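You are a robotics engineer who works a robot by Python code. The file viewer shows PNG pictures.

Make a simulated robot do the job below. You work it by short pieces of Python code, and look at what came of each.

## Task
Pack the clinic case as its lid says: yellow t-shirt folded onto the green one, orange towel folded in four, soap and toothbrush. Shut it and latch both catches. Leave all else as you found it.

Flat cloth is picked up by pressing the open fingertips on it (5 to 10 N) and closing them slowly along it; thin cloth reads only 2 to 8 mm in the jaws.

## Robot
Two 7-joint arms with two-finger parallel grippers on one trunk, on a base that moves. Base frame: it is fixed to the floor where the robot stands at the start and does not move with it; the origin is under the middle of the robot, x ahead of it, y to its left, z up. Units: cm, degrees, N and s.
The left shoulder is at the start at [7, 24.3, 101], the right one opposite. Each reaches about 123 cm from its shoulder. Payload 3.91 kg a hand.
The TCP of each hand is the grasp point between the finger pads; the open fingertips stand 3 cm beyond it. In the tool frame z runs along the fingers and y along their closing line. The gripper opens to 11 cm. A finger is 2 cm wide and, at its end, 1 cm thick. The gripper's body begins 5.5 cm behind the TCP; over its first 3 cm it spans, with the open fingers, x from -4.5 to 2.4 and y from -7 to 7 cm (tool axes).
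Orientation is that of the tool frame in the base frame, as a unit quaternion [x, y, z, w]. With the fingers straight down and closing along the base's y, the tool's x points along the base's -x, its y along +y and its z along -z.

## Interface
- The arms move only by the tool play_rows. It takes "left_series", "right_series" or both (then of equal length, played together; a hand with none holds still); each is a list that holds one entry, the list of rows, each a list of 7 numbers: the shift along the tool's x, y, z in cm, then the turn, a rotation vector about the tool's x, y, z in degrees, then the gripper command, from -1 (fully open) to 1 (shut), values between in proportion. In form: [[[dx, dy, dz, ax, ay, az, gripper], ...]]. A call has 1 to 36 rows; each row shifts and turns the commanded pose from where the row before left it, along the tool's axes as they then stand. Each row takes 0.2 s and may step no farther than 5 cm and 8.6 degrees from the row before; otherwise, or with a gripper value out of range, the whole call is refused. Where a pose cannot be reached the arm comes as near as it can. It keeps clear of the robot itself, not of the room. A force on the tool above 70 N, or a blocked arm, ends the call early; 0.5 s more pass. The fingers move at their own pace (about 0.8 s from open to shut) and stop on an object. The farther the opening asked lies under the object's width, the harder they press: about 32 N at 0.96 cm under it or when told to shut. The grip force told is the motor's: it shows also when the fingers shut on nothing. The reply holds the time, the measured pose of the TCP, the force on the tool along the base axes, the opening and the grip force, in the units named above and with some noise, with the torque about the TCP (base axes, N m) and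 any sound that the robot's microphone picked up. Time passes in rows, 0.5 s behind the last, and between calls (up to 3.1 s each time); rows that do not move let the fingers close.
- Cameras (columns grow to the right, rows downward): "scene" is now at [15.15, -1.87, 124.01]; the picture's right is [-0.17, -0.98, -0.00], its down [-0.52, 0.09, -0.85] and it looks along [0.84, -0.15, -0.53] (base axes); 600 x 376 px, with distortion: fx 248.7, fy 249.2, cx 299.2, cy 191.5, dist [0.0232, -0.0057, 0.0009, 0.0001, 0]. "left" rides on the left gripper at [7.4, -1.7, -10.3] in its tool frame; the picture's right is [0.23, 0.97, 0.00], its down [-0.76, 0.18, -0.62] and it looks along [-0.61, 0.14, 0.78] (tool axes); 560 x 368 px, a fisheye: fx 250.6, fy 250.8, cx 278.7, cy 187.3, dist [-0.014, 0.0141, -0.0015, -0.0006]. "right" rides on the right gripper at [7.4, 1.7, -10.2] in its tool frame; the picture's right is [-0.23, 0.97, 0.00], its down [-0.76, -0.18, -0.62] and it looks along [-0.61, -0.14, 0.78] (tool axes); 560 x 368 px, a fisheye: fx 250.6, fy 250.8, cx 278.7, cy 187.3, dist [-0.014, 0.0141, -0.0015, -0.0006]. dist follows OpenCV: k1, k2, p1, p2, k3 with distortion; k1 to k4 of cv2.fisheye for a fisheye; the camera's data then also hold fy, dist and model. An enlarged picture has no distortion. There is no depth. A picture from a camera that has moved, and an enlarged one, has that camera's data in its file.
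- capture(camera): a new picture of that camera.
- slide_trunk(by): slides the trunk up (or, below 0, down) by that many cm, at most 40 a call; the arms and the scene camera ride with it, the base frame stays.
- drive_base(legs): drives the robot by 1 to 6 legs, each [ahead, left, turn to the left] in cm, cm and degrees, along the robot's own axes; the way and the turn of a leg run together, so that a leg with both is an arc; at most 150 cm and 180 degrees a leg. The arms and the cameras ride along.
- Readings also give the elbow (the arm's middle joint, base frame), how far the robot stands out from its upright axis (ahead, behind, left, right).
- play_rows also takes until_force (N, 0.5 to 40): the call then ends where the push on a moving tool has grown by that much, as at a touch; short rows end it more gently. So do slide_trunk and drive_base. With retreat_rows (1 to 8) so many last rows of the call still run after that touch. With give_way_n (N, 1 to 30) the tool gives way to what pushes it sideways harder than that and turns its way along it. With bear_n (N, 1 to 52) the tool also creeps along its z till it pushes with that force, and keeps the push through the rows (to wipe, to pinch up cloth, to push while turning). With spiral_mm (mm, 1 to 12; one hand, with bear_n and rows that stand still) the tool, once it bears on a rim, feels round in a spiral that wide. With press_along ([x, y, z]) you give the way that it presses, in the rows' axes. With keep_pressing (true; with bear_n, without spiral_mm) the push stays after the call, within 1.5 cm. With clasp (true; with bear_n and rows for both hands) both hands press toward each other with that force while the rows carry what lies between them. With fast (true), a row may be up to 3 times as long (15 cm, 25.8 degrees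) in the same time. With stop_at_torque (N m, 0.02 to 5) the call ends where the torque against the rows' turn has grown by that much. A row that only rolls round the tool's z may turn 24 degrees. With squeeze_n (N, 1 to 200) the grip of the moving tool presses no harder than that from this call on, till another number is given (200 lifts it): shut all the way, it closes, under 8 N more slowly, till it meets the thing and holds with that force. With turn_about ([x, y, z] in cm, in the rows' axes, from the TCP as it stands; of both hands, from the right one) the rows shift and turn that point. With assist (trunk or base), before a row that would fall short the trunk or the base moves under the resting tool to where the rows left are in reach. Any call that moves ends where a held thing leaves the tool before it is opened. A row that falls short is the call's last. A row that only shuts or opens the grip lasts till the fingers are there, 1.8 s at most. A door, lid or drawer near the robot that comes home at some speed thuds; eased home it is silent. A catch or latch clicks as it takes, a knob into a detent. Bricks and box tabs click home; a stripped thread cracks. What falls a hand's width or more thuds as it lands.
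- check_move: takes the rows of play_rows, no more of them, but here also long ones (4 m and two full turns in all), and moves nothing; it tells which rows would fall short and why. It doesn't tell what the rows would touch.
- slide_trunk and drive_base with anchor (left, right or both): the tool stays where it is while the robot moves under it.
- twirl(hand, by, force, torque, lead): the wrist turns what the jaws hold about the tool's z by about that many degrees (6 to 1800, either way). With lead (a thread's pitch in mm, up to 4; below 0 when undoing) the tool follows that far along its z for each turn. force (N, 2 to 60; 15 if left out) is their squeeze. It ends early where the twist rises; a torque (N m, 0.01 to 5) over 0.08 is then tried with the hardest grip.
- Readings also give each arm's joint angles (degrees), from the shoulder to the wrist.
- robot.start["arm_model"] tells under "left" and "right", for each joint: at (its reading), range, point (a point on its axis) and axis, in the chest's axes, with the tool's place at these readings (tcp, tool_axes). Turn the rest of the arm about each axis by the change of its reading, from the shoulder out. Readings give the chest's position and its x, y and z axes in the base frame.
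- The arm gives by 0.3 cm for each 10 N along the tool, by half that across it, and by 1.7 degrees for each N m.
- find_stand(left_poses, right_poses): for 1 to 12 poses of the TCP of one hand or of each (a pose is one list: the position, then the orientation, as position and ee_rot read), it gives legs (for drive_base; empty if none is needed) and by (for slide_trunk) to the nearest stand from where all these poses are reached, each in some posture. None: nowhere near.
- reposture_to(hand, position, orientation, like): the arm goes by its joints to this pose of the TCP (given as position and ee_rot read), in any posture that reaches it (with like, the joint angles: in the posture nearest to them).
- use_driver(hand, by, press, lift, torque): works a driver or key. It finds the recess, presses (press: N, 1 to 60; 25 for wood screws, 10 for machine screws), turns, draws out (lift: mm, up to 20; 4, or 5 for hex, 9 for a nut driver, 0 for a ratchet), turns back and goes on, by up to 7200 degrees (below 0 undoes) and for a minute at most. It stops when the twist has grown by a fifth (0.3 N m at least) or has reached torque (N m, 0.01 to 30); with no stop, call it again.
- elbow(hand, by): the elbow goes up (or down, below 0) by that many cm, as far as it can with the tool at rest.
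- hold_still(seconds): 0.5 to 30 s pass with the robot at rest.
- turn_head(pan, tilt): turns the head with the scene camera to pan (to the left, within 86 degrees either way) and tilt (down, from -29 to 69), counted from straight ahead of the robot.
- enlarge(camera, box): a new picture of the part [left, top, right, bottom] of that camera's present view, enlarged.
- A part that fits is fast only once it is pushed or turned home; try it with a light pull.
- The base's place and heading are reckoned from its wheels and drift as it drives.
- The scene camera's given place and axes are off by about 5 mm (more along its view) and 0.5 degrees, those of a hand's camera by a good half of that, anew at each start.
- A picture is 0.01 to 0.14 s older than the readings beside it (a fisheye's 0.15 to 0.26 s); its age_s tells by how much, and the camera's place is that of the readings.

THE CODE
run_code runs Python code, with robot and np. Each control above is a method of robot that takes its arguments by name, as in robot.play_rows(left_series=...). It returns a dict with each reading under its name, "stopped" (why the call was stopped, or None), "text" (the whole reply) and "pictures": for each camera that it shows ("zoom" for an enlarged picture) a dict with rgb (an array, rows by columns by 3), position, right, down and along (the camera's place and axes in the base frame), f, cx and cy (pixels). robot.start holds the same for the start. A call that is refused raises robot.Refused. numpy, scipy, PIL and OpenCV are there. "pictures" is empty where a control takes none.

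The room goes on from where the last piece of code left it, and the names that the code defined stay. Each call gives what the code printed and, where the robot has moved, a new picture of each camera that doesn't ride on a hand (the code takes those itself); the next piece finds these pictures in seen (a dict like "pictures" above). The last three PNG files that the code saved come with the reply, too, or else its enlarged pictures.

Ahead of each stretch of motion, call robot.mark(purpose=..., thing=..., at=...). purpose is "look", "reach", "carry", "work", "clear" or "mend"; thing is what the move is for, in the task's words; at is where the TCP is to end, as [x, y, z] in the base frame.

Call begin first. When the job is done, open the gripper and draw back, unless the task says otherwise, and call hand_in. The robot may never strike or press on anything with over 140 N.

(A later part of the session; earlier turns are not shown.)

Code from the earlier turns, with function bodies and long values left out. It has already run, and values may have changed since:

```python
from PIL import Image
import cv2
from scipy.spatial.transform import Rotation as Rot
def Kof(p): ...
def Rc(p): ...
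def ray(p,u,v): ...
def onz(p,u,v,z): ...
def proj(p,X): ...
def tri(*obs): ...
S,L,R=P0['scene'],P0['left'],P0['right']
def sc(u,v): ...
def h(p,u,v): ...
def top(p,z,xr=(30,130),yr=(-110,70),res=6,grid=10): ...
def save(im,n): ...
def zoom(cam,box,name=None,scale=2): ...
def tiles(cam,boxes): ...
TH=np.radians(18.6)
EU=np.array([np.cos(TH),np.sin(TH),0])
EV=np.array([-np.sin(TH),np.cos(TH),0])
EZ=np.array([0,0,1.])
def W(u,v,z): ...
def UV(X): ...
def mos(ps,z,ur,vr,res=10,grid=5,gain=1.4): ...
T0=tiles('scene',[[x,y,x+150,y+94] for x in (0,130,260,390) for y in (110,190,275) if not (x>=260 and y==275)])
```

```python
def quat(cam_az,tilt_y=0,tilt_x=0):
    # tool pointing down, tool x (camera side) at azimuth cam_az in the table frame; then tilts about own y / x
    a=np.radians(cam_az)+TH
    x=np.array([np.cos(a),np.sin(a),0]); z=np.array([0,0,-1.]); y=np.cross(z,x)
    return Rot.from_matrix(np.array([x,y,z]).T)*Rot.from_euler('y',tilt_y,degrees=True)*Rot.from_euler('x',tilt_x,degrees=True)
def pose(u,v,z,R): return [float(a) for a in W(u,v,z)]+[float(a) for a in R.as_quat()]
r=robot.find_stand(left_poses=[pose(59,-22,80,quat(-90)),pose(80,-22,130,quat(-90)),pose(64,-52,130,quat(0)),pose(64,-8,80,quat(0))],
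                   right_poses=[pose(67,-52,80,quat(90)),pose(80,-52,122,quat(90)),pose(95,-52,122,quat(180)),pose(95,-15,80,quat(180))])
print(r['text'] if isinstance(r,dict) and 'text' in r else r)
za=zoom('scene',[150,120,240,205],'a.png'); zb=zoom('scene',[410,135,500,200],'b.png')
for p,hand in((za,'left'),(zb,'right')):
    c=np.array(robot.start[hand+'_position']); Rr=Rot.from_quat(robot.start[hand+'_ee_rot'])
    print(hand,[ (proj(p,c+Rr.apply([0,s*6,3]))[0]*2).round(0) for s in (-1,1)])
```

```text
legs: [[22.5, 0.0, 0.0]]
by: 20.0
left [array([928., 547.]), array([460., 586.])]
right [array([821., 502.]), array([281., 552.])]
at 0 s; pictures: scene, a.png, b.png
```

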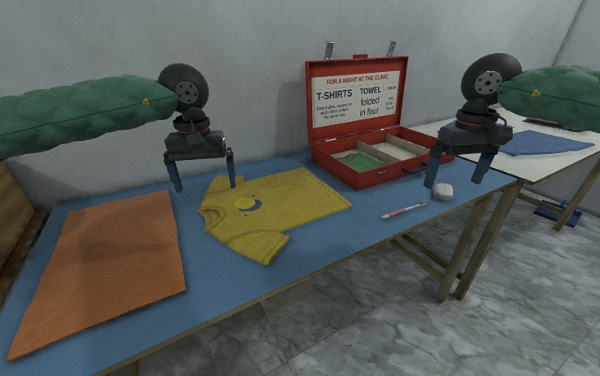

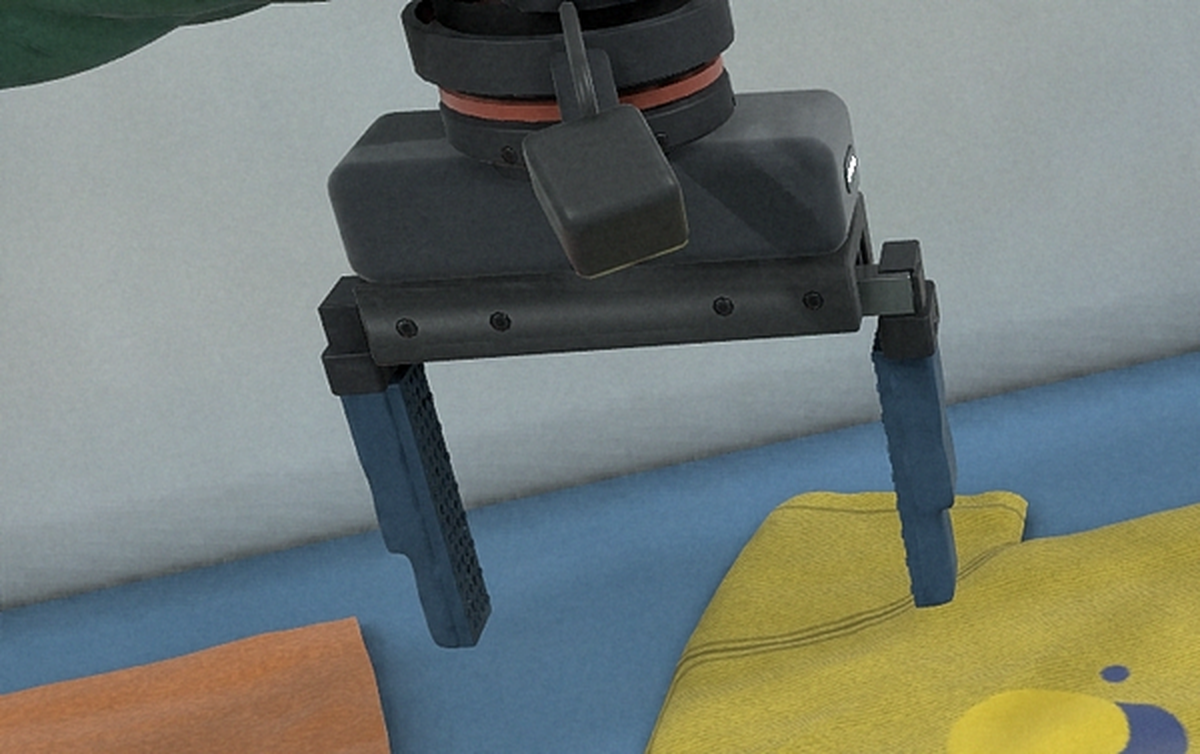

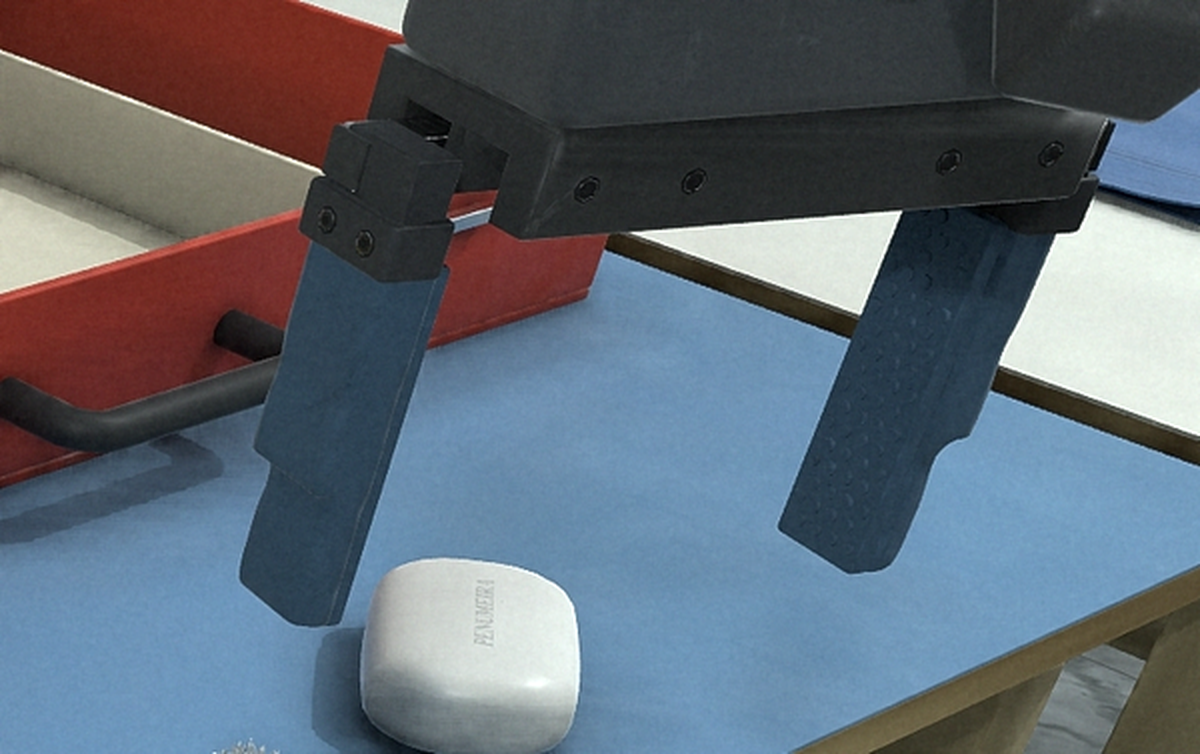

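```python
CAL=[]  # (picture, 3D point, pixel)
for p,hand,obs in ((za,'left',[(932,592),(464,628)]),(zb,'right',[(838,547),(296,600)])):
    c=np.array(robot.start[hand+'_position']); Rr=Rot.from_quat(robot.start[hand+'_ee_rot'])
    for s,o in zip((-1,1),obs): CAL.append((p,c+Rr.apply([0,s*5.9,3]),(np.array(o)+.5)/2-.5))
ST=dict(robot.start)
def upd(r,show=True):
    global ST
    for k,v in r.items():
        if k not in('pictures','text'): ST[k]=v
    if show:
        print('t',r.get('time_s'),'stopped:',r.get('stopped'))
        for hd in('left','right'):
            if hd+'_position' in r:
                f=np.array(r[hd+'_ft_force'])
                print(' ',hd,'uvz',UV(r[hd+'_position']),'F',UV(f),'w',r[hd+'_gripper_width'],'gf',r[hd+'_gripper_force'],'q',r[hd+'_joint angles'],'elb',UV(r[hd+'_elbow']))
        ex=[l for l in r['text'].split('\n') if not l.startswith(('left_','right_','time_s','chest','stands out','head pan','trunk travel'))]
        print('  ',' | '.join(ex))
    return r
robot.mark(purpose='reach',thing='yellow t-shirt',at=[float(a) for a in W(83,-29,122)])
d=Rot.from_euler('z',9.3,degrees=True).apply([14,-40,0])/np.sinc(9.3/180)
r=upd(robot.drive_base(legs=[[float(d[0]),float(d[1]),18.7]]))
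r=upd(robot.slide_trunk(by=25))
r=upd(robot.turn_head(pan=0,tilt=50))
print(r['text'])
```

```text
t 3.1 stopped: None
  left uvz [ 83.48 -29.06  97.5 ] F [-0.03  0.22  0.1 ] w 10.99 gf 0.0 q [100.1, 40.8, -84.4, 111.5, -78.6, 98.4, -108.1] elb [ 63.96  16.99 109.  ]
  right uvz [ 72.85 -84.93  98.69] F [-0.09  0.03  0.  ] w 10.99 gf 0.0 q [130.7, 77.0, -114.5, 121.3, -74.8, 98.3, -136.3] elb [  33.69 -115.9   109.9 ]
   robot x, y, heading: [26.29, -33.06, 18.6]
t 6.7 stopped: None
  left uvz [ 83.56 -29.02 122.46] F [ 0.19 -0.06 -0.2 ] w 10.99 gf 0.1 q [100.1, 40.8, -84.2, 111.6, -78.6, 98.5, -108.0] elb [ 63.86  17.02 133.9 ]
  right uvz [ 72.89 -84.87 123.62] F [ 0.22  0.03 -0.1 ] w 10.99 gf 0.0 q [131.0, 77.1, -114.8, 121.5, -74.8, 98.3, -136.3] elb [  33.57 -115.96  134.9 ]
   robot x, y, heading: [26.28, -33.05, 18.6]
t 7.9 stopped: None
  left uvz [ 83.45 -28.99 122.46] F [ 0.28 -0.1  -0.3 ] w 10.99 gf 0.1 q [100.1, 40.9, -84.2, 111.7, -78.6, 98.4, -107.9] elb [ 63.86  17.02 133.9 ]
  right uvz [ 72.83 -84.86 123.69] F [ 0.32 -0.   -0.1 ] w 10.99 gf 0.0 q [131.0, 77.1, -114.7, 121.6, -74.8, 98.3, -136.2] elb [  33.57 -115.96  134.9 ]
   robot x, y, heading: [26.28, -33.05, 18.6]
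time_s: 7.9
left_position: [88.34, -0.86, 122.46]
left_ee_rot: [-0.161, 0.987, 0.001, -0.001]
left_ft_force: [0.3, 0.0, -0.3]
left_torque: [0.0, 0.03, 0.01]
left_gripper_width: 10.99
left_gripper_force: 0.1
left_joint angles: [100.1, 40.9, -84.2, 111.7, -78.6, 98.4, -107.9]
left_elbow: [55.1, 36.5, 133.9]
right_position: [96.09, -57.2, 123.69]
right_ee_rot: [-0.16, 0.987, 0.001, -0.001]
right_ft_force: [0.3, 0.1, -0.1]
right_torque: [-0.01, 0.04, 0.0]
right_gripper_width: 10.99
right_gripper_force: 0.0
right_joint angles: [131.0, 77.1, -114.7, 121.6, -74.8, 98.3, -136.2]
right_elbow: [68.8, -99.2, 134.9]
trunk travel left (down, up): [-70.5, 23.5]
robot x, y, heading: [26.28, -33.05, 18.6]
stands out: [75.0, 27.0, 65.0, 85.0]
chest position: [27.12, -33.01, 125.9]
chest axes: [[0.9485, 0.3166, -0.0081], [-0.3166, 0.9485, 0.0021], [0.0084, 0.0006, 1.0]]
head pan, tilt: [0.0, 49.9]
at 8 s; pictures: scene
```

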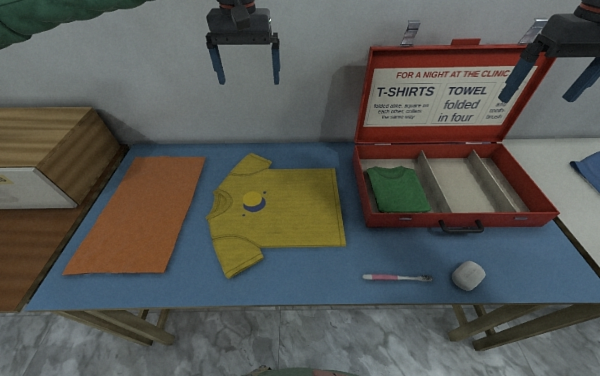

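```python
S1=seen['scene']; print({k:v for k,v in S1.items() if k!='rgb'})
za1=zoom('scene',[195,25,295,95],'a.png'); zb1=zoom('scene',[490,45,600,115],'b.png')
for p,hand in ((za1,'left'),(zb1,'right')):
    c=np.array(ST[hand+'_position']); Rr=Rot.from_quat(ST[hand+'_ee_rot'])
    print(hand,p['f'],[ (proj(p,c+Rr.apply([0,s*5.9,3]))[0]*2).round(0) for s in (-1,1)])
zg=zoom('scene',[352,150,452,230],'c.png')
T1=tiles('scene',[[x,y,x+150,y+94] for x in (20,130,240,345,450) for y in (135,215)])
H1={c:robot.capture(camera=c)['pictures'][c] for c in('left','right')}
```

```text
{'position': array([ 39.56, -28.91, 146.13]), 'right': array([ 0.32, -0.95, -0.  ]), 'down': array([-0.73, -0.24, -0.64]), 'along': array([ 0.6 ,  0.2 , -0.77]), 'f': 248.7, 'cx': 299.2, 'cy': 191.5, 'fy': 249.2, 'dist': array([ 0.02, -0.01,  0.  ,  0.  ,  0.  ]), 'model': 'radial', 'age_s': 0.023}
left 1353.7 [array([931., 560.]), array([357., 561.])]
right 1355.3 [array([829., 541.]), array([164., 541.])]
at 8 s; pictures: a.png, b.png, c.png
```

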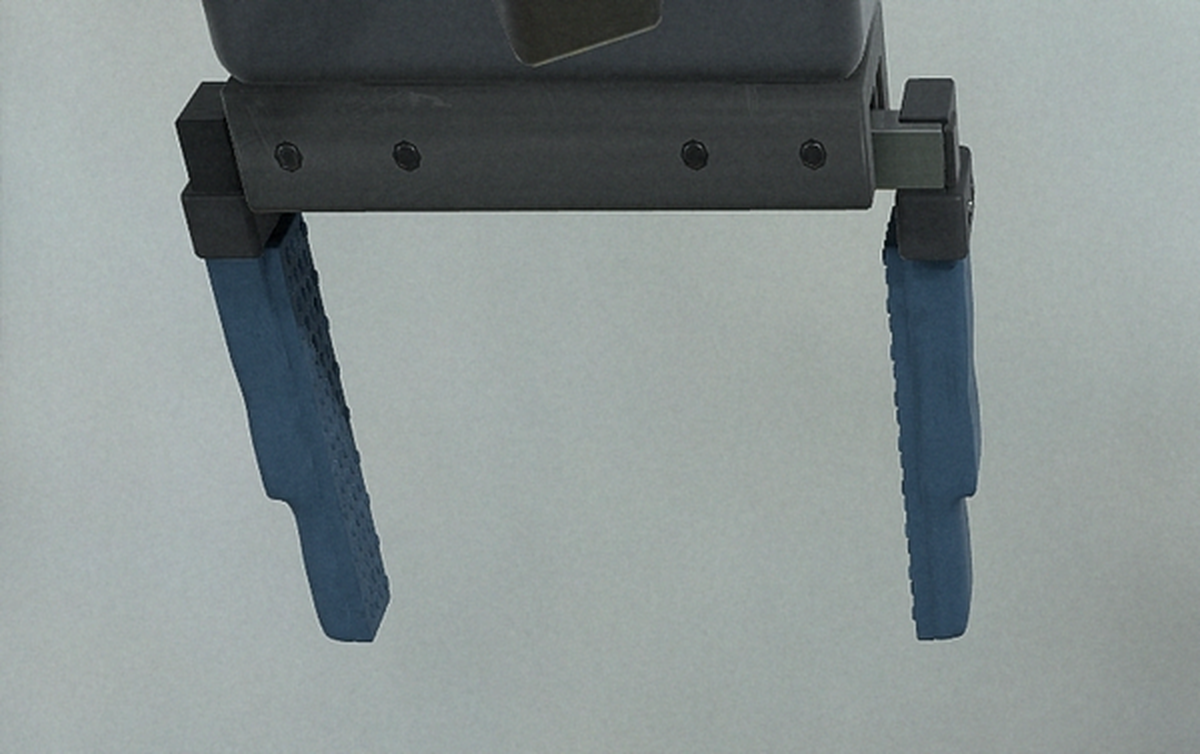

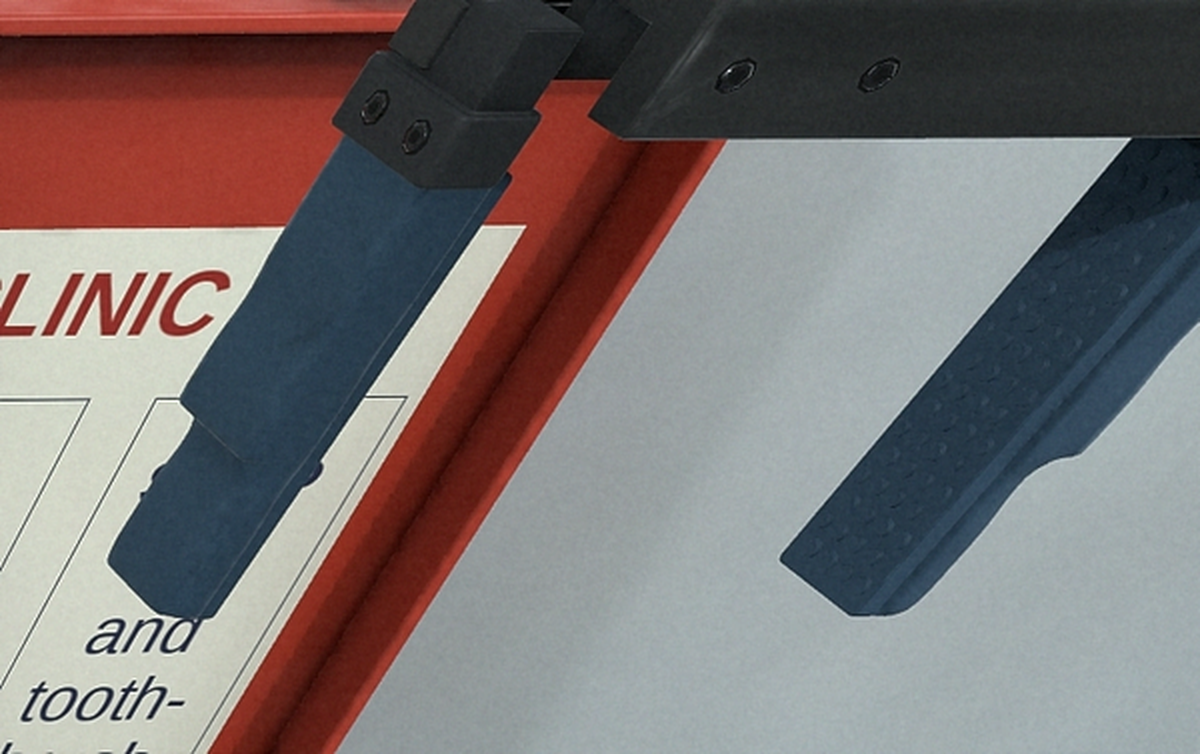

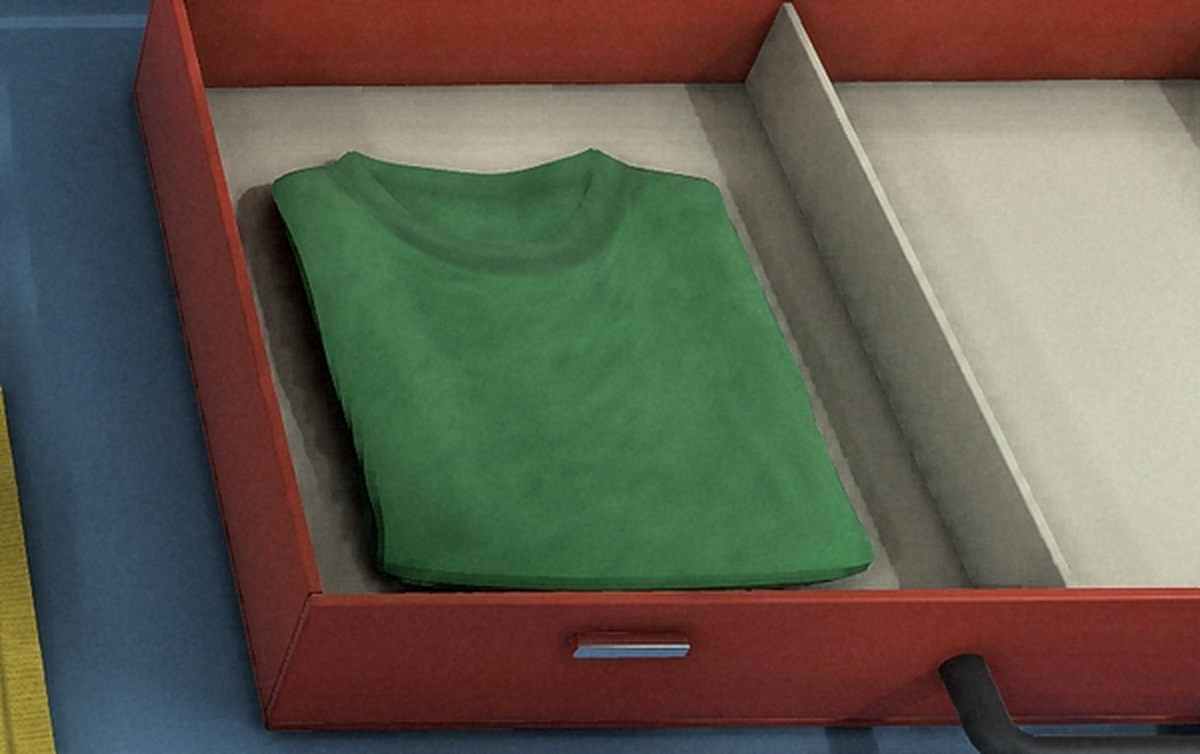

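```python
from scipy.optimize import least_squares
def tipobs(p,st,hand,lst,scale=2):
    c=np.array(st[hand+'_position']); Rr=Rot.from_quat(st[hand+'_ee_rot'])
    return [(p,c+Rr.apply(t),(np.array(o)+.5)/scale-.5) for t,o in lst]
CAL=tipobs(za,robot.start,'left',[([.9,-5.5,3],(917,607)),([.9,5.5,3],(474,646)),([-.9,5.5,3],(491,610))])
CAL+=tipobs(zb,robot.start,'right',[([.9,-5.5,3],(850,573)),([-.9,-5.5,3],(779,528))])
CAL+=tipobs(za1,ST,'left',[([.9,-5.5,3],(917,638)),([.9,5.5,3],(373,640)),([-.9,5.5,3],(390,598))])
CAL+=tipobs(zb1,ST,'right',[([.9,-5.5,3],(852,614)),([-.9,-5.5,3],(779,559))])
def cor(p,e):
    q=dict(p); M=Rc(p); M2=M@Rot.from_rotvec(np.radians(e[:3])).as_matrix()
    q['position']=np.array(p['position'],float)+M@e[3:6]; q['right'],q['down'],q['along']=M2.T; return q
def res(e):
    out=[]
    for p,X,o in CAL:
        d=np.linalg.norm(X-p['position']); out+=list((proj(cor(p,e),X)[0]-o)/p['f']*d/0.1)
    return np.r_[out,e[:3]/.5,e[3:]/np.array([.5,.5,.8])]
sol=least_squares(res,np.zeros(6)); ES=sol.x; print(ES,sol.fun)
save(mos([cor(p,ES) for p in T0],77.5,(40,120),(-100,35),res=9),'a.png')
save(mos([cor(p,ES) for p in T1],77.5,(40,120),(-100,35),res=9),'b.png')
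```

```text
[ 0.59 -0.07  0.19 -0.1  -0.47  0.15] [-1.22  0.27  0.79  0.09  0.27  0.44 -0.4  -0.18  0.39  0.36 -0.68 -0.44  0.47 -0.33  0.34 -0.33 -0.54 -0.2   0.47  0.17  1.18 -0.14  0.38 -0.2  -0.95  0.19]
at 8 s; pictures: a.png, b.png
```

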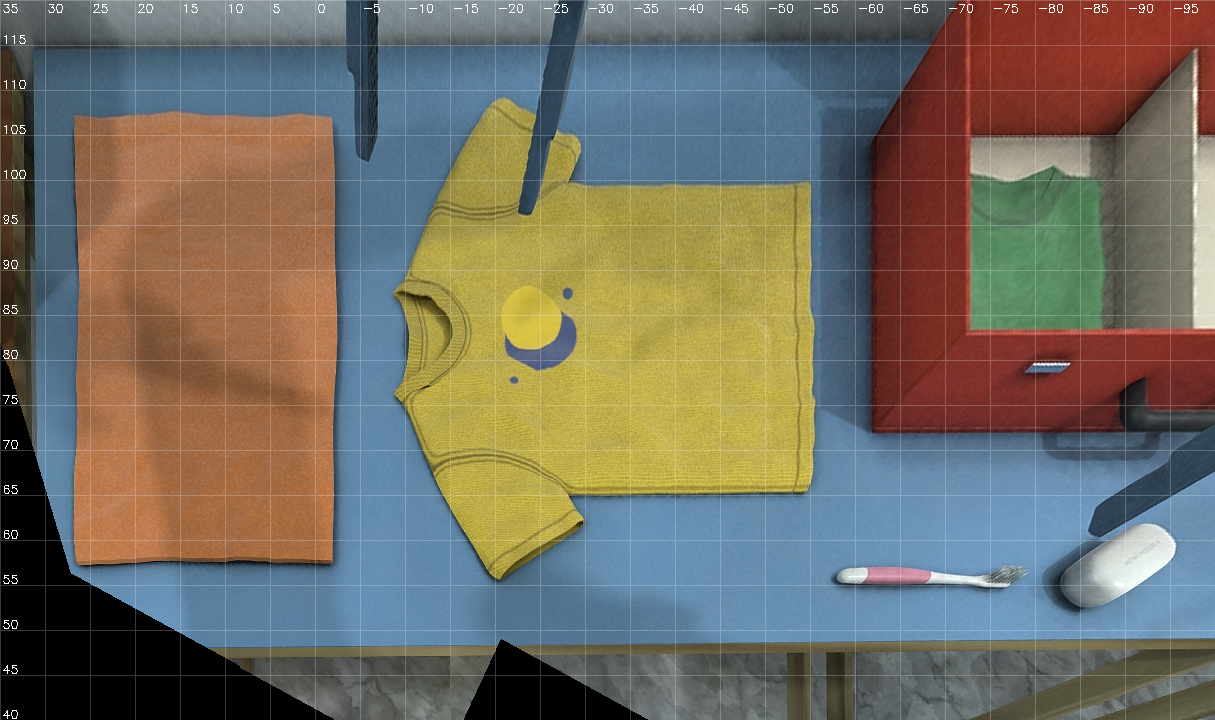

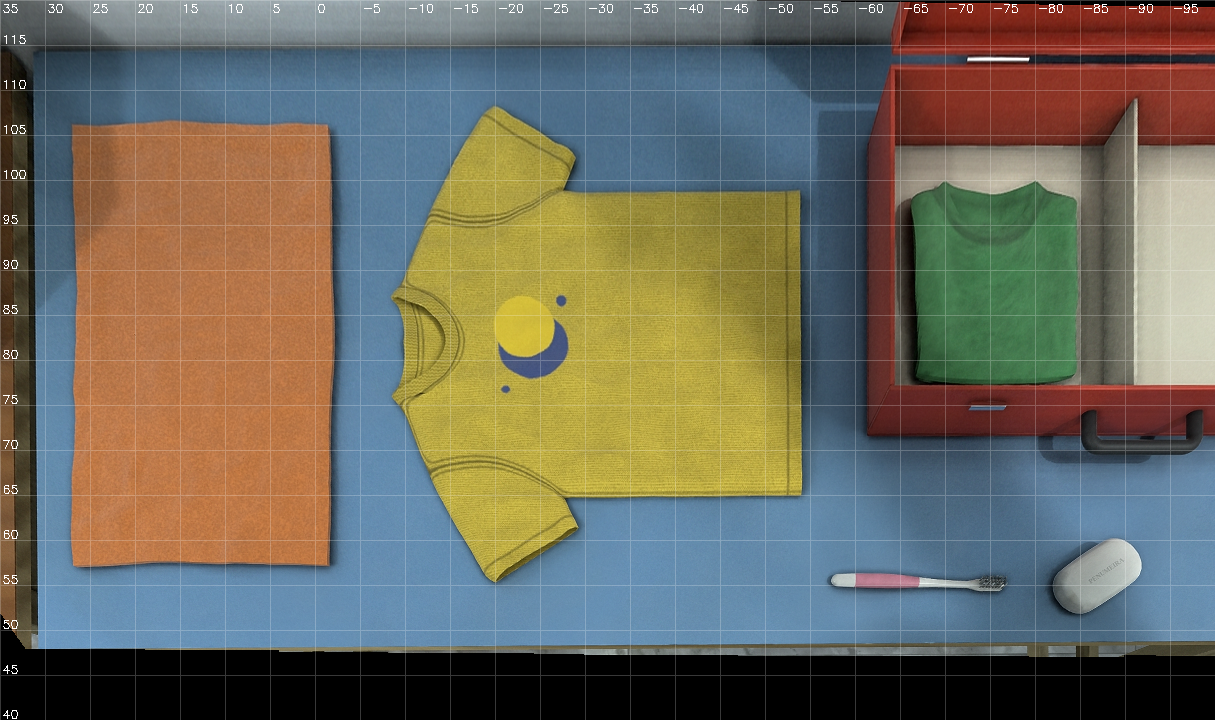

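```python
C1=[cor(p,ES) for p in T1]; C0=[cor(p,ES) for p in T0]
save(mos(C1,78.3,(50,112),(-62,-2),res=16),'a.png')
save(mos(C1+[cor(zg,ES)],80,(62,112),(-122,-55),res=16),'b.png')
save(np.vstack([mos(C1,85.5,(62,112),(-122,-55),res=12),mos(C0,85.5,(62,112),(-122,-55),res=12)]),'c.png')
```

```text
at 8 s; pictures: a.png, b.png, c.png
```

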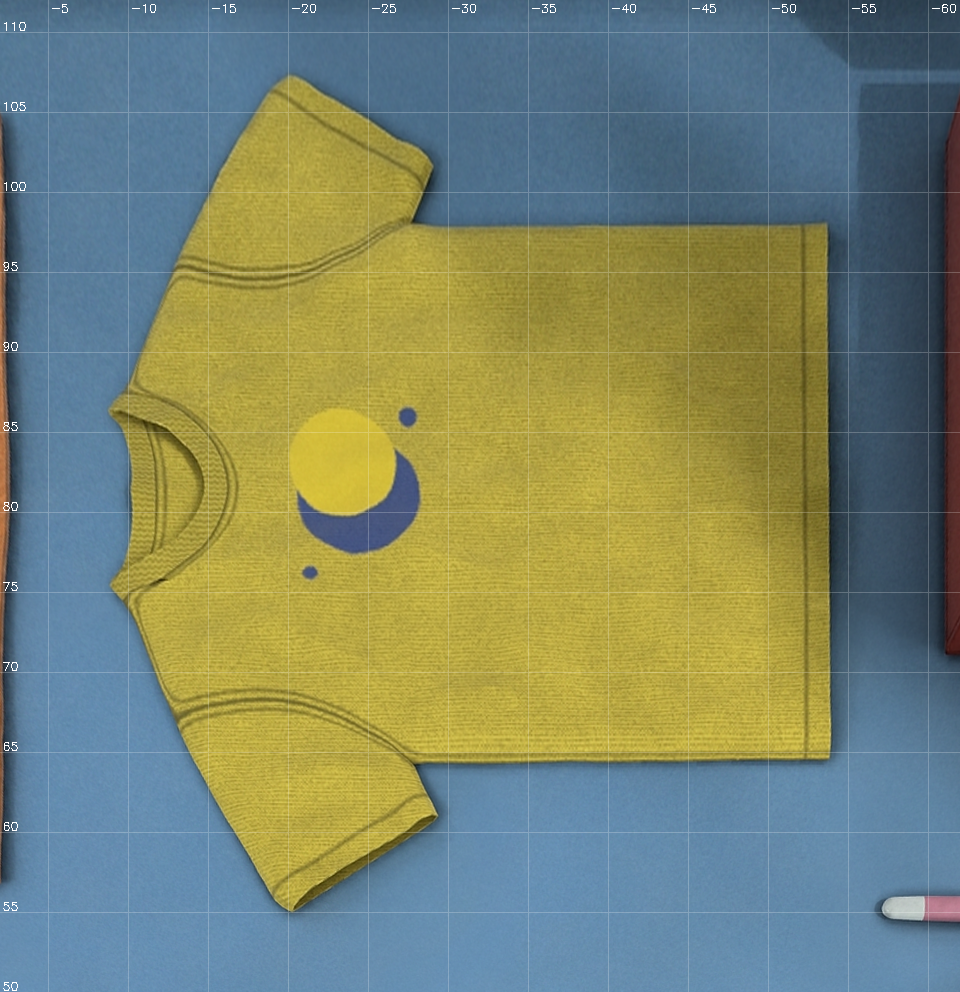

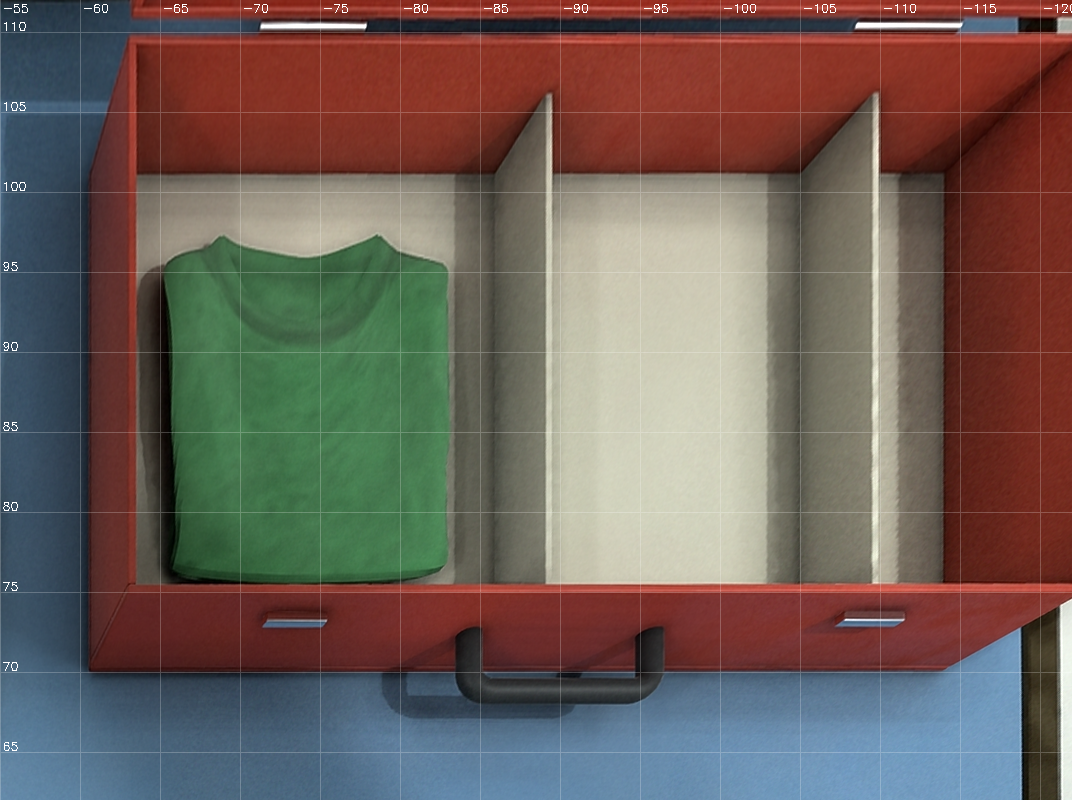

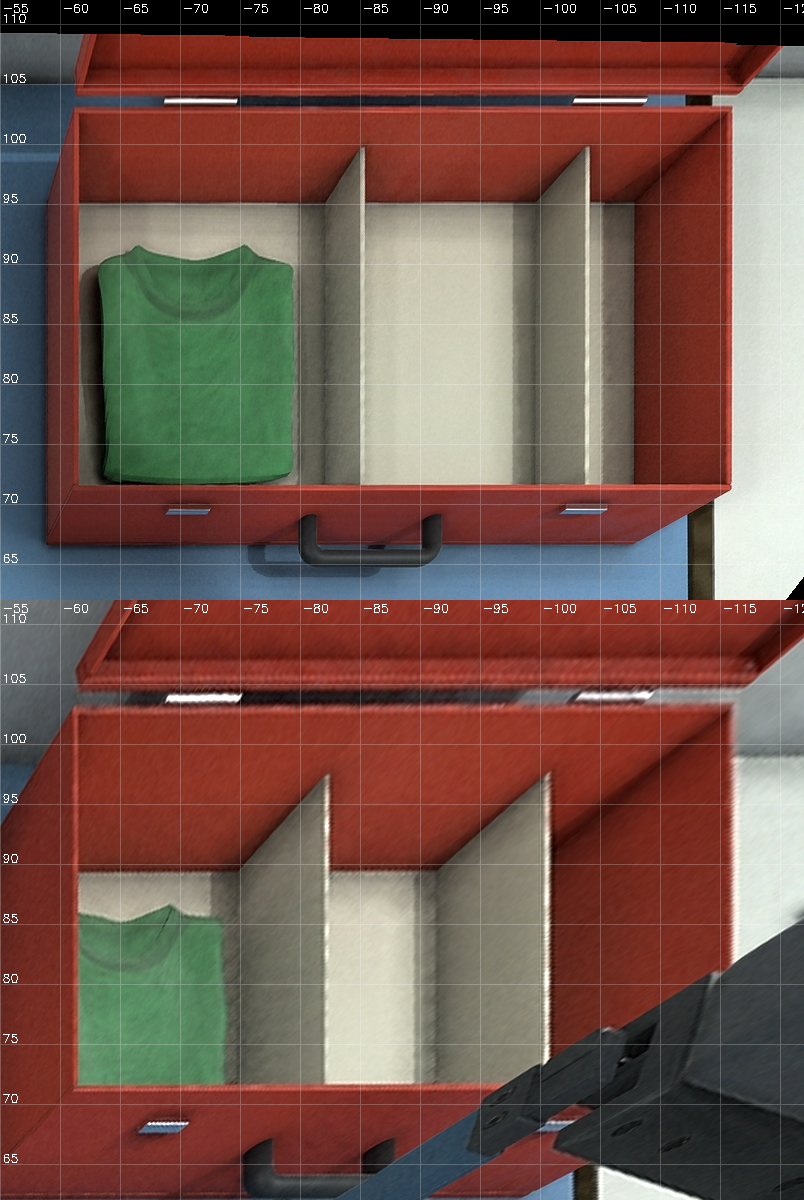

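```python
from scipy.spatial.transform import Slerp
from scipy.interpolate import PchipInterpolator
ZT=77.8
def G(w): return float(np.clip(1-2*w/11,-1,1))
GR={'left':-1.,'right':-1.}
def cur(hd): return np.array(ST[hd+'_position'],float),Rot.from_quat(ST[hd+'_ee_rot'])
def torows(hd,poses,start=None):
    p,R=start or cur(hd); rows=[]
    for q,Q,g in poses:
        rows.append([float(a) for a in np.r_[R.inv().apply(q-p),np.degrees((R.inv()*Q).as_rotvec()),g]]); p,R=q,Q
    return rows
def ease(n,a=.25):
    t=np.linspace(0,1,2001); v=np.minimum(1,np.minimum(t,1-t)/a+.08); s=np.cumsum(v); s=(s-s[0])/(s[-1]-s[0])
    return np.interp(np.arange(1,n+1)/n,t,s)
def keyp(keys,n,ts=None,a=.25):
    # keys: rows of [u,v,z,az,tilt_y,tilt_x,g]; smooth path through them
    K=np.array(keys,float); ts=np.linspace(0,1,len(K)) if ts is None else np.array(ts,float)
    Y=PchipInterpolator(ts,K,axis=0)(ease(n,a)) if len(K)>2 else K[0]+ease(n,a)[:,None]*(K[1]-K[0])
    return Y
def topose(Y): return [(W(*y[:3]),quat(y[3],y[4],y[5]),float(np.clip(y[6],-1,1))) for y in Y]
def now(hd,az_near=0):
    p,R=cur(hd); M=(Rot.from_euler('z',-TH)*R)
    # M = Rz(az) * diag(1,-1,-1) * Ry * Rx  = Rz(az) Ry(-ty) Rx(180+tx)
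    a,b,c=(M*Rot.from_euler('x',180,degrees=True)).as_euler('ZYX',degrees=True)
    a=az_near+(a-az_near+180)%360-180
    return list(UV(p))+[a,-b,c,GR[hd]]
def series(YL,YR):
    kw={}
    if YL is not None: kw['left_series']=[torows('left',topose(YL))]
    if YR is not None: kw['right_series']=[torows('right',topose(YR))]
    for k,v in kw.items():
        A=np.array(v[0]); print(k,len(A),'max step',np.linalg.norm(A[:,:3],axis=1).max().round(2),np.linalg.norm(A[:,3:6],axis=1).max().round(2))
    return kw
def chk(YL=None,YR=None):
    r=robot.check_move(**series(YL,YR)); print(r['text']); return r
def play(YL=None,YR=None,**kw):
    r=robot.play_rows(**series(YL,YR),**kw)
    if YL is not None: GR['left']=float(YL[-1][6])
    if YR is not None: GR['right']=float(YR[-1][6])
    return upd(r)
def mark(purpose,thing,y): robot.mark(purpose=purpose,thing=thing,at=[float(a) for a in W(*y[:3])])
print(np.array(now('left',180)),np.array(now('right',180)))
g0=G(4.5)
GL=[59.6,-21.4]; GRt=[67.9,-51.8]
YL=keyp([now('left',180),[61.5,-22,96,262,0,0,g0],GL+[ZT+3+3,270,0,0,g0]],18,ts=[0,.72,1])
YR=keyp([now('right',180),[68.3,-54,96,98,0,0,g0],GRt+[ZT+3+3,90,0,0,g0]],18,ts=[0,.72,1])
chk(YL,YR)
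# the whole flip, coarse
KL=[GL+[81,270,0,0,0],[70,-21.4,105,270,0,0,0],[80,-21.4,129,270,0,0,0],[70,-32,129,315,0,0,0],[66,-57,128,360,0,0,0],[66,-35,105,360,0,0,0],[66,-11,84,360,0,0,0],[66,-22,92,360,0,0,0],[66,-32,83,360,0,0,0]]
KR=[GRt+[81,90,0,0,0],[71,-51.8,97,90,0,0,0],[80,-51.8,121,90,0,0,0],[91.5,-53.5,121,135,0,0,0],[96.4,-57,120,180,0,0,0],[96.4,-35,97,180,0,0,0],[96.4,-19,82,180,0,0,0],[96.4,-22,84,180,0,0,0],[96.4,-25,82,180,0,0,0]]
chk(np.array(KL),np.array(KR))
```

```text
[ 83.45 -28.99 122.46 179.93   0.09  -0.13  -1.  ] [ 72.83 -84.86 123.69 179.82   0.09  -0.13  -1.  ]
left_series 18 max step 3.83 10.37
right_series 18 max step 4.81 10.33
every row is in reach
left_series 9 max step 48.43 90.07
right_series 9 max step 54.22 89.82
every row is in reach
at 8 s; pictures: scene
```

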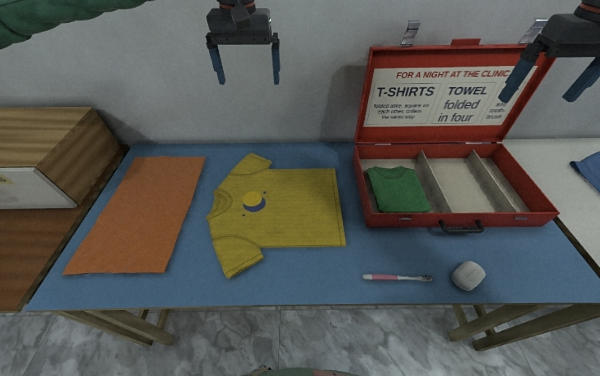

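```python
def steps(Y,y0):
    P=topose(np.vstack([y0,Y]))
    return max(np.linalg.norm(b[0]-a[0]) for a,b in zip(P,P[1:])),max(np.degrees((a[1].inv()*b[1]).magnitude()) for a,b in zip(P,P[1:]))
def auto(KL=None,KR=None,ts=None,v=4.3,w=8.0,a=.25,nmin=2):
    for n in range(nmin,200):
        Ys=[None if K is None else keyp(K,n,ts,a) for K in (KL,KR)]
        if all(Y is None or (lambda s:s[0]<=v and s[1]<=w)(steps(Y,K[0])) for Y,K in zip(Ys,(KL,KR))): return Ys
def cap(c): return robot.capture(camera=c)['pictures'][c]
def big(p,name,s=2,gain=1.3):
    im=Image.fromarray(np.clip(p['rgb']*gain,0,255).astype(np.uint8)); im.resize((im.width*s,im.height*s),Image.LANCZOS).save(name)
def hands(name='a.png',s=1.5,gain=1.3):
    ps=[cap('left'),cap('right')]
    im=Image.fromarray(np.clip(np.hstack([p['rgb'] for p in ps])*gain,0,255).astype(np.uint8)); im.resize((int(im.width*s),int(im.height*s)),Image.LANCZOS).save(name); return ps
YL,YR=auto([now('left',180),[61.5,-22,95,259,0,0,g0],GL+[ZT+3+2.5,270,0,0,g0]],[now('right',180),[68.3,-55,95,101,0,0,g0],GRt+[ZT+3+2.5,90,0,0,g0]],ts=[0,.72,1])
mark('reach','yellow t-shirt',YL[-1])
r=play(YL,YR)
HP=hands()
```

```text
left_series 22 max step 3.22 7.86
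right_series 22 max step 3.84 7.83
t 13.4 stopped: None
  left uvz [ 59.53 -21.27  83.42] F [ 0.41 -0.03  0.2 ] w 4.62 gf 0.0 q [71.9, 55.4, -105.2, 137.8, -120.2, 78.2, -3.2] elb [ 52.98  27.01 114.8 ]
  right uvz [ 67.84 -51.74  83.51] F [ 0.19 -0.06 -0.1 ] w 4.51 gf 0.0 q [94.8, 38.4, -126.3, 127.5, -109.3, 61.8, 2.6] elb [ 65.34 -95.22 127.8 ]
   left joints allow a turn about the tool's z of: [180.0, -180.0] | right joints allow a turn about the tool's z of: [180.0, -180.0] | robot x, y, heading: [26.28, -33.05, 18.6]
at 13 s; pictures: scene, a.png
```

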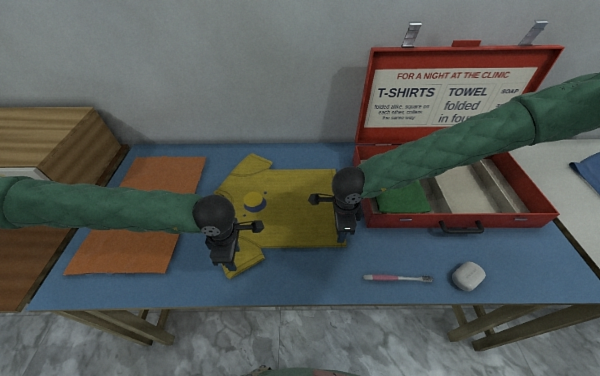

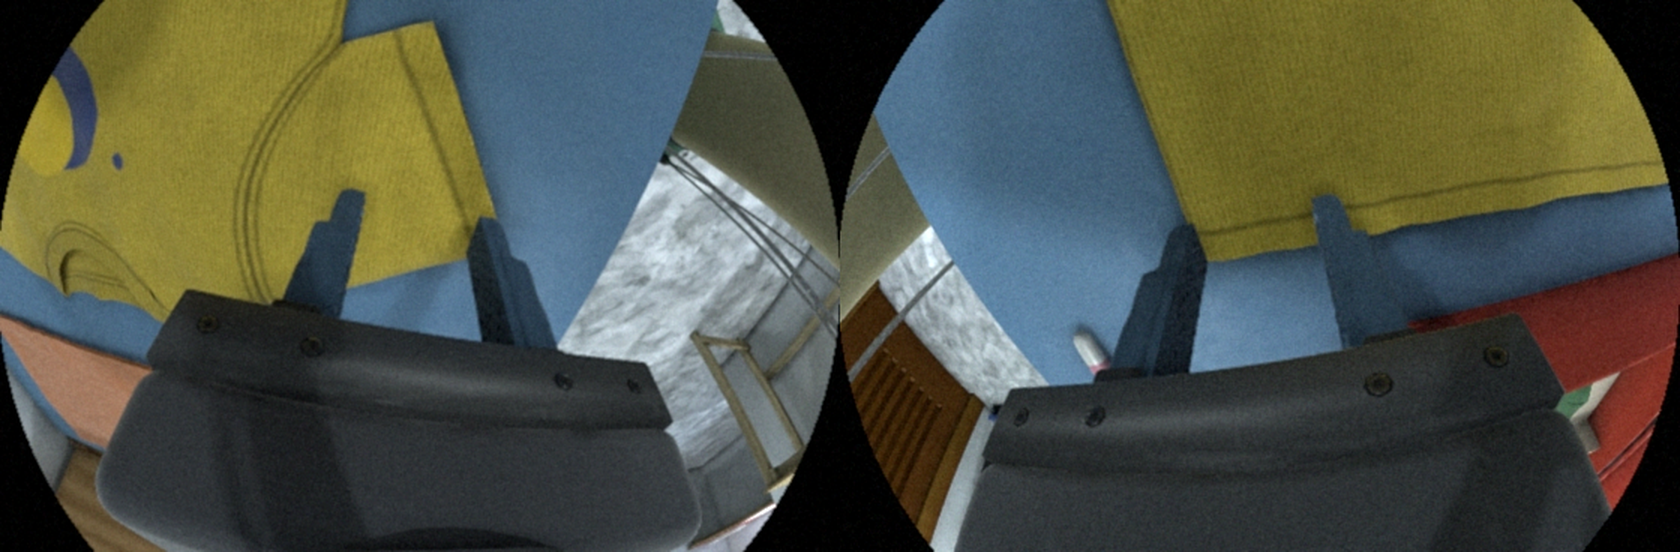

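```python
def foot(im,hd,ur,vr,res,w=None,col=(255,0,0)):
    p,R=cur(hd); w=ST[hd+'_gripper_width'] if w is None else w
    for s in(-1,1):
        pts=[UV(p+R.apply([x,s*y,3])) for x,y in((-1,w/2),(1,w/2),(1,w/2+1),(-1,w/2+1))]
        cv2.polylines(im,[np.array([[(vr[1]-q[1])*res,(ur[1]-q[0])*res] for q in pts]).round().astype(np.int32)],True,col,1)
    return im
def under(ps,z,half=12,res=25,name='a.png'):
    ims=[]
    for hd,p in ps:
        c=UV(cur(hd)[0]); ur=(round(c[0])-half,round(c[0])+half); vr=(round(c[1])-half,round(c[1])+half)
        ims.append(foot(mos(p,z,ur,vr,res=res),hd,ur,vr,res))
    save(np.hstack(ims),name)
under([('left',HP[0]),('right',HP[1])],78.3)
```

```text
at 13 s; pictures: a.png
```

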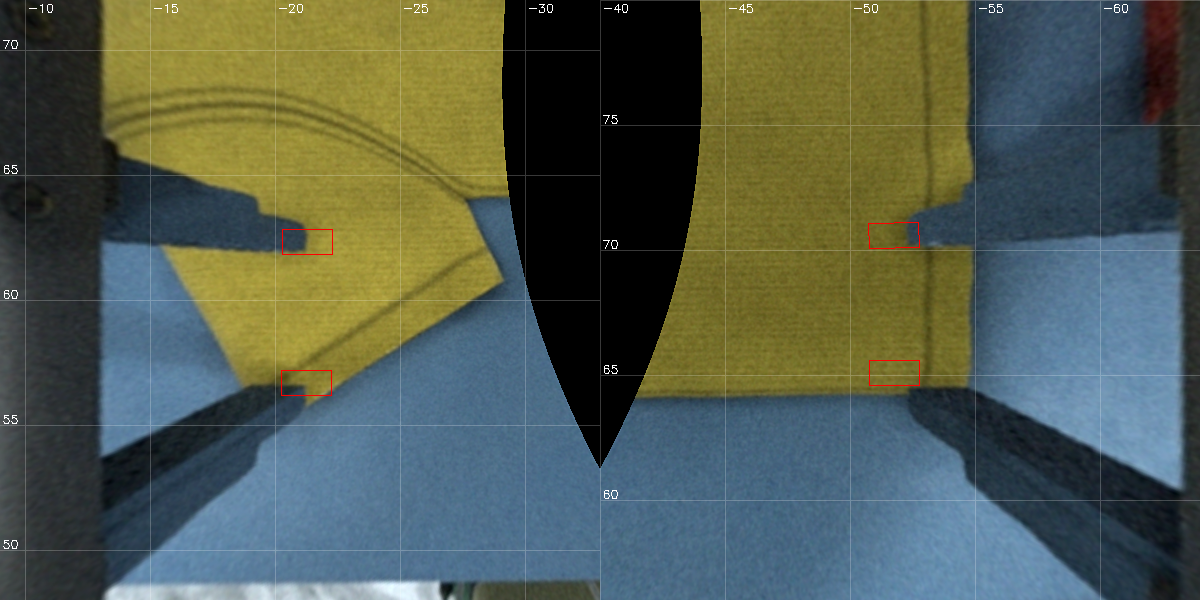

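```python
def line(hd,to,n,az_near=None):
    y0=np.array(now(hd,to[3] if az_near is None else az_near)); return y0+np.arange(1,n+1)[:,None]/n*(np.array(to,float)-y0)
YL=line('left',[59.6,-21.3,79.6,270,0,0,g0],9); YR=line('right',[67.8,-52.1,79.6,90,0,0,g0],9)
mark('reach','yellow t-shirt',[59.6,-21.3,81])
r=play(YL,YR,until_force=3)
HP=hands()
```

```text
left_series 9 max step 0.42 0.04
right_series 9 max step 0.44 0.03
t 15.3 stopped: stopped in row 7 (left hand): the force on the tool changed by as much as was asked; the commanded pose now lies on the row's line, as far along as the tool got
  left uvz [ 59.63 -21.36  81.34] F [-0.06  0.13  1.2 ] w 4.32 gf 0.1 q [70.0, 54.9, -105.6, 136.3, -122.0, 77.2, -3.1] elb [ 52.98  26.7  113.6 ]
  right uvz [ 67.85 -51.97  81.29] F [-0.25  0.19  0.8 ] w 4.51 gf 0.0 q [92.7, 38.2, -126.6, 126.2, -111.3, 61.2, 3.1] elb [ 65.38 -95.12 126.1 ]
   left joints allow a turn about the tool's z of: [180.0, -210.0] | right joints allow a turn about the tool's z of: [180.0, -180.0] | robot x, y, heading: [26.28, -33.05, 18.6] | stopped in row 7 (left hand): the force on the tool changed by as much as was asked; the commanded pose now lies on the row's line, as far along as the tool got
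at 15 s; pictures: scene, a.png
```

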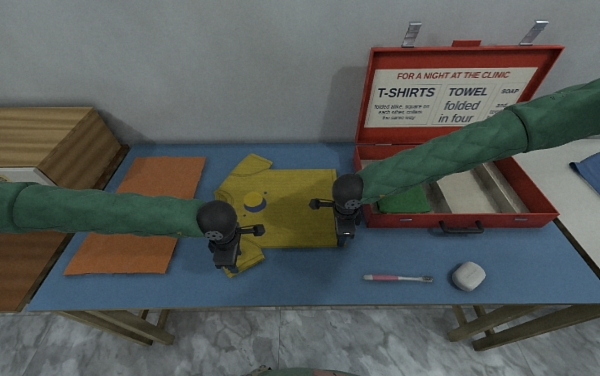

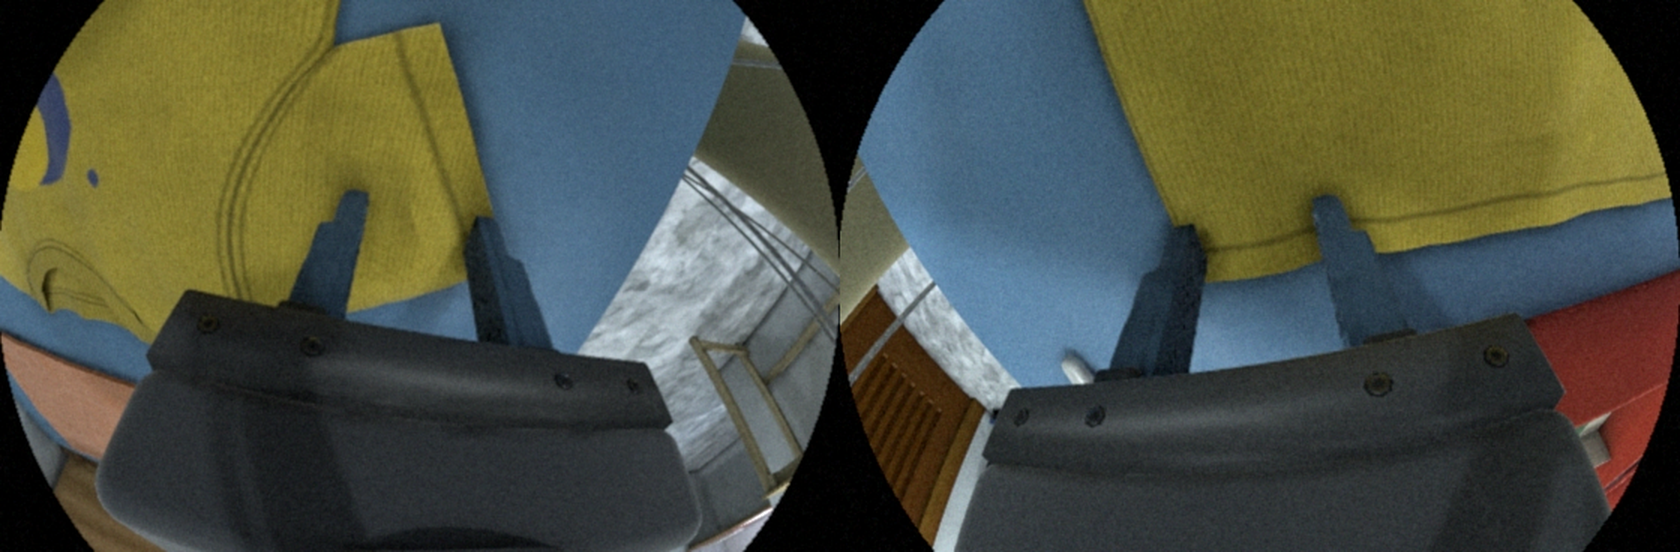

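```python
ZT=78.0
def pinch(shift,w0,n=10,force=7,pre=3,post=3):
    # shift: {hand:(du,dv)} total travel while closing
    kw={}
    for hd,(du,dv) in shift.items():
        p,R=cur(hd); d=R.inv().apply(W(du,dv,0))/n
        w=w0[hd] if isinstance(w0,dict) else w0
        rows=[[0,0,0,0,0,0,G(w)]]*pre+[[float(d[0]),float(d[1]),float(d[2]),0,0,0,G(w*(1-(i+1)/n))] for i in range(n)]+[[0,0,0,0,0,0,1.]]*post
        kw[hd+'_series']=[rows]; GR[hd]=1.
    return upd(robot.play_rows(**kw,bear_n=force))
mark('work','yellow t-shirt',[60.6,-21.3,81])
r=pinch({'left':(1,0),'right':(1,0)},4.5)
HP=hands()
```

```text
t 18.7 stopped: None
  left uvz [ 60.56 -21.35  81.27] F [-1.39 -0.06  7.2 ] w 0.35 gf 32.2 q [70.1, 54.5, -105.2, 135.1, -121.3, 77.3, -3.9] elb [ 53.3   26.38 113.7 ]
  right uvz [ 68.78 -51.94  81.22] F [-0.38  0.13  7.7 ] w 0.51 gf 5.7 q [92.5, 38.1, -126.2, 125.0, -110.3, 61.0, 1.8] elb [ 65.47 -95.15 126.  ]
   left joints allow a turn about the tool's z of: [180.0, -210.0] | right joints allow a turn about the tool's z of: [180.0, -180.0] | robot x, y, heading: [26.28, -33.05, 18.6]
at 19 s; pictures: scene, a.png
```

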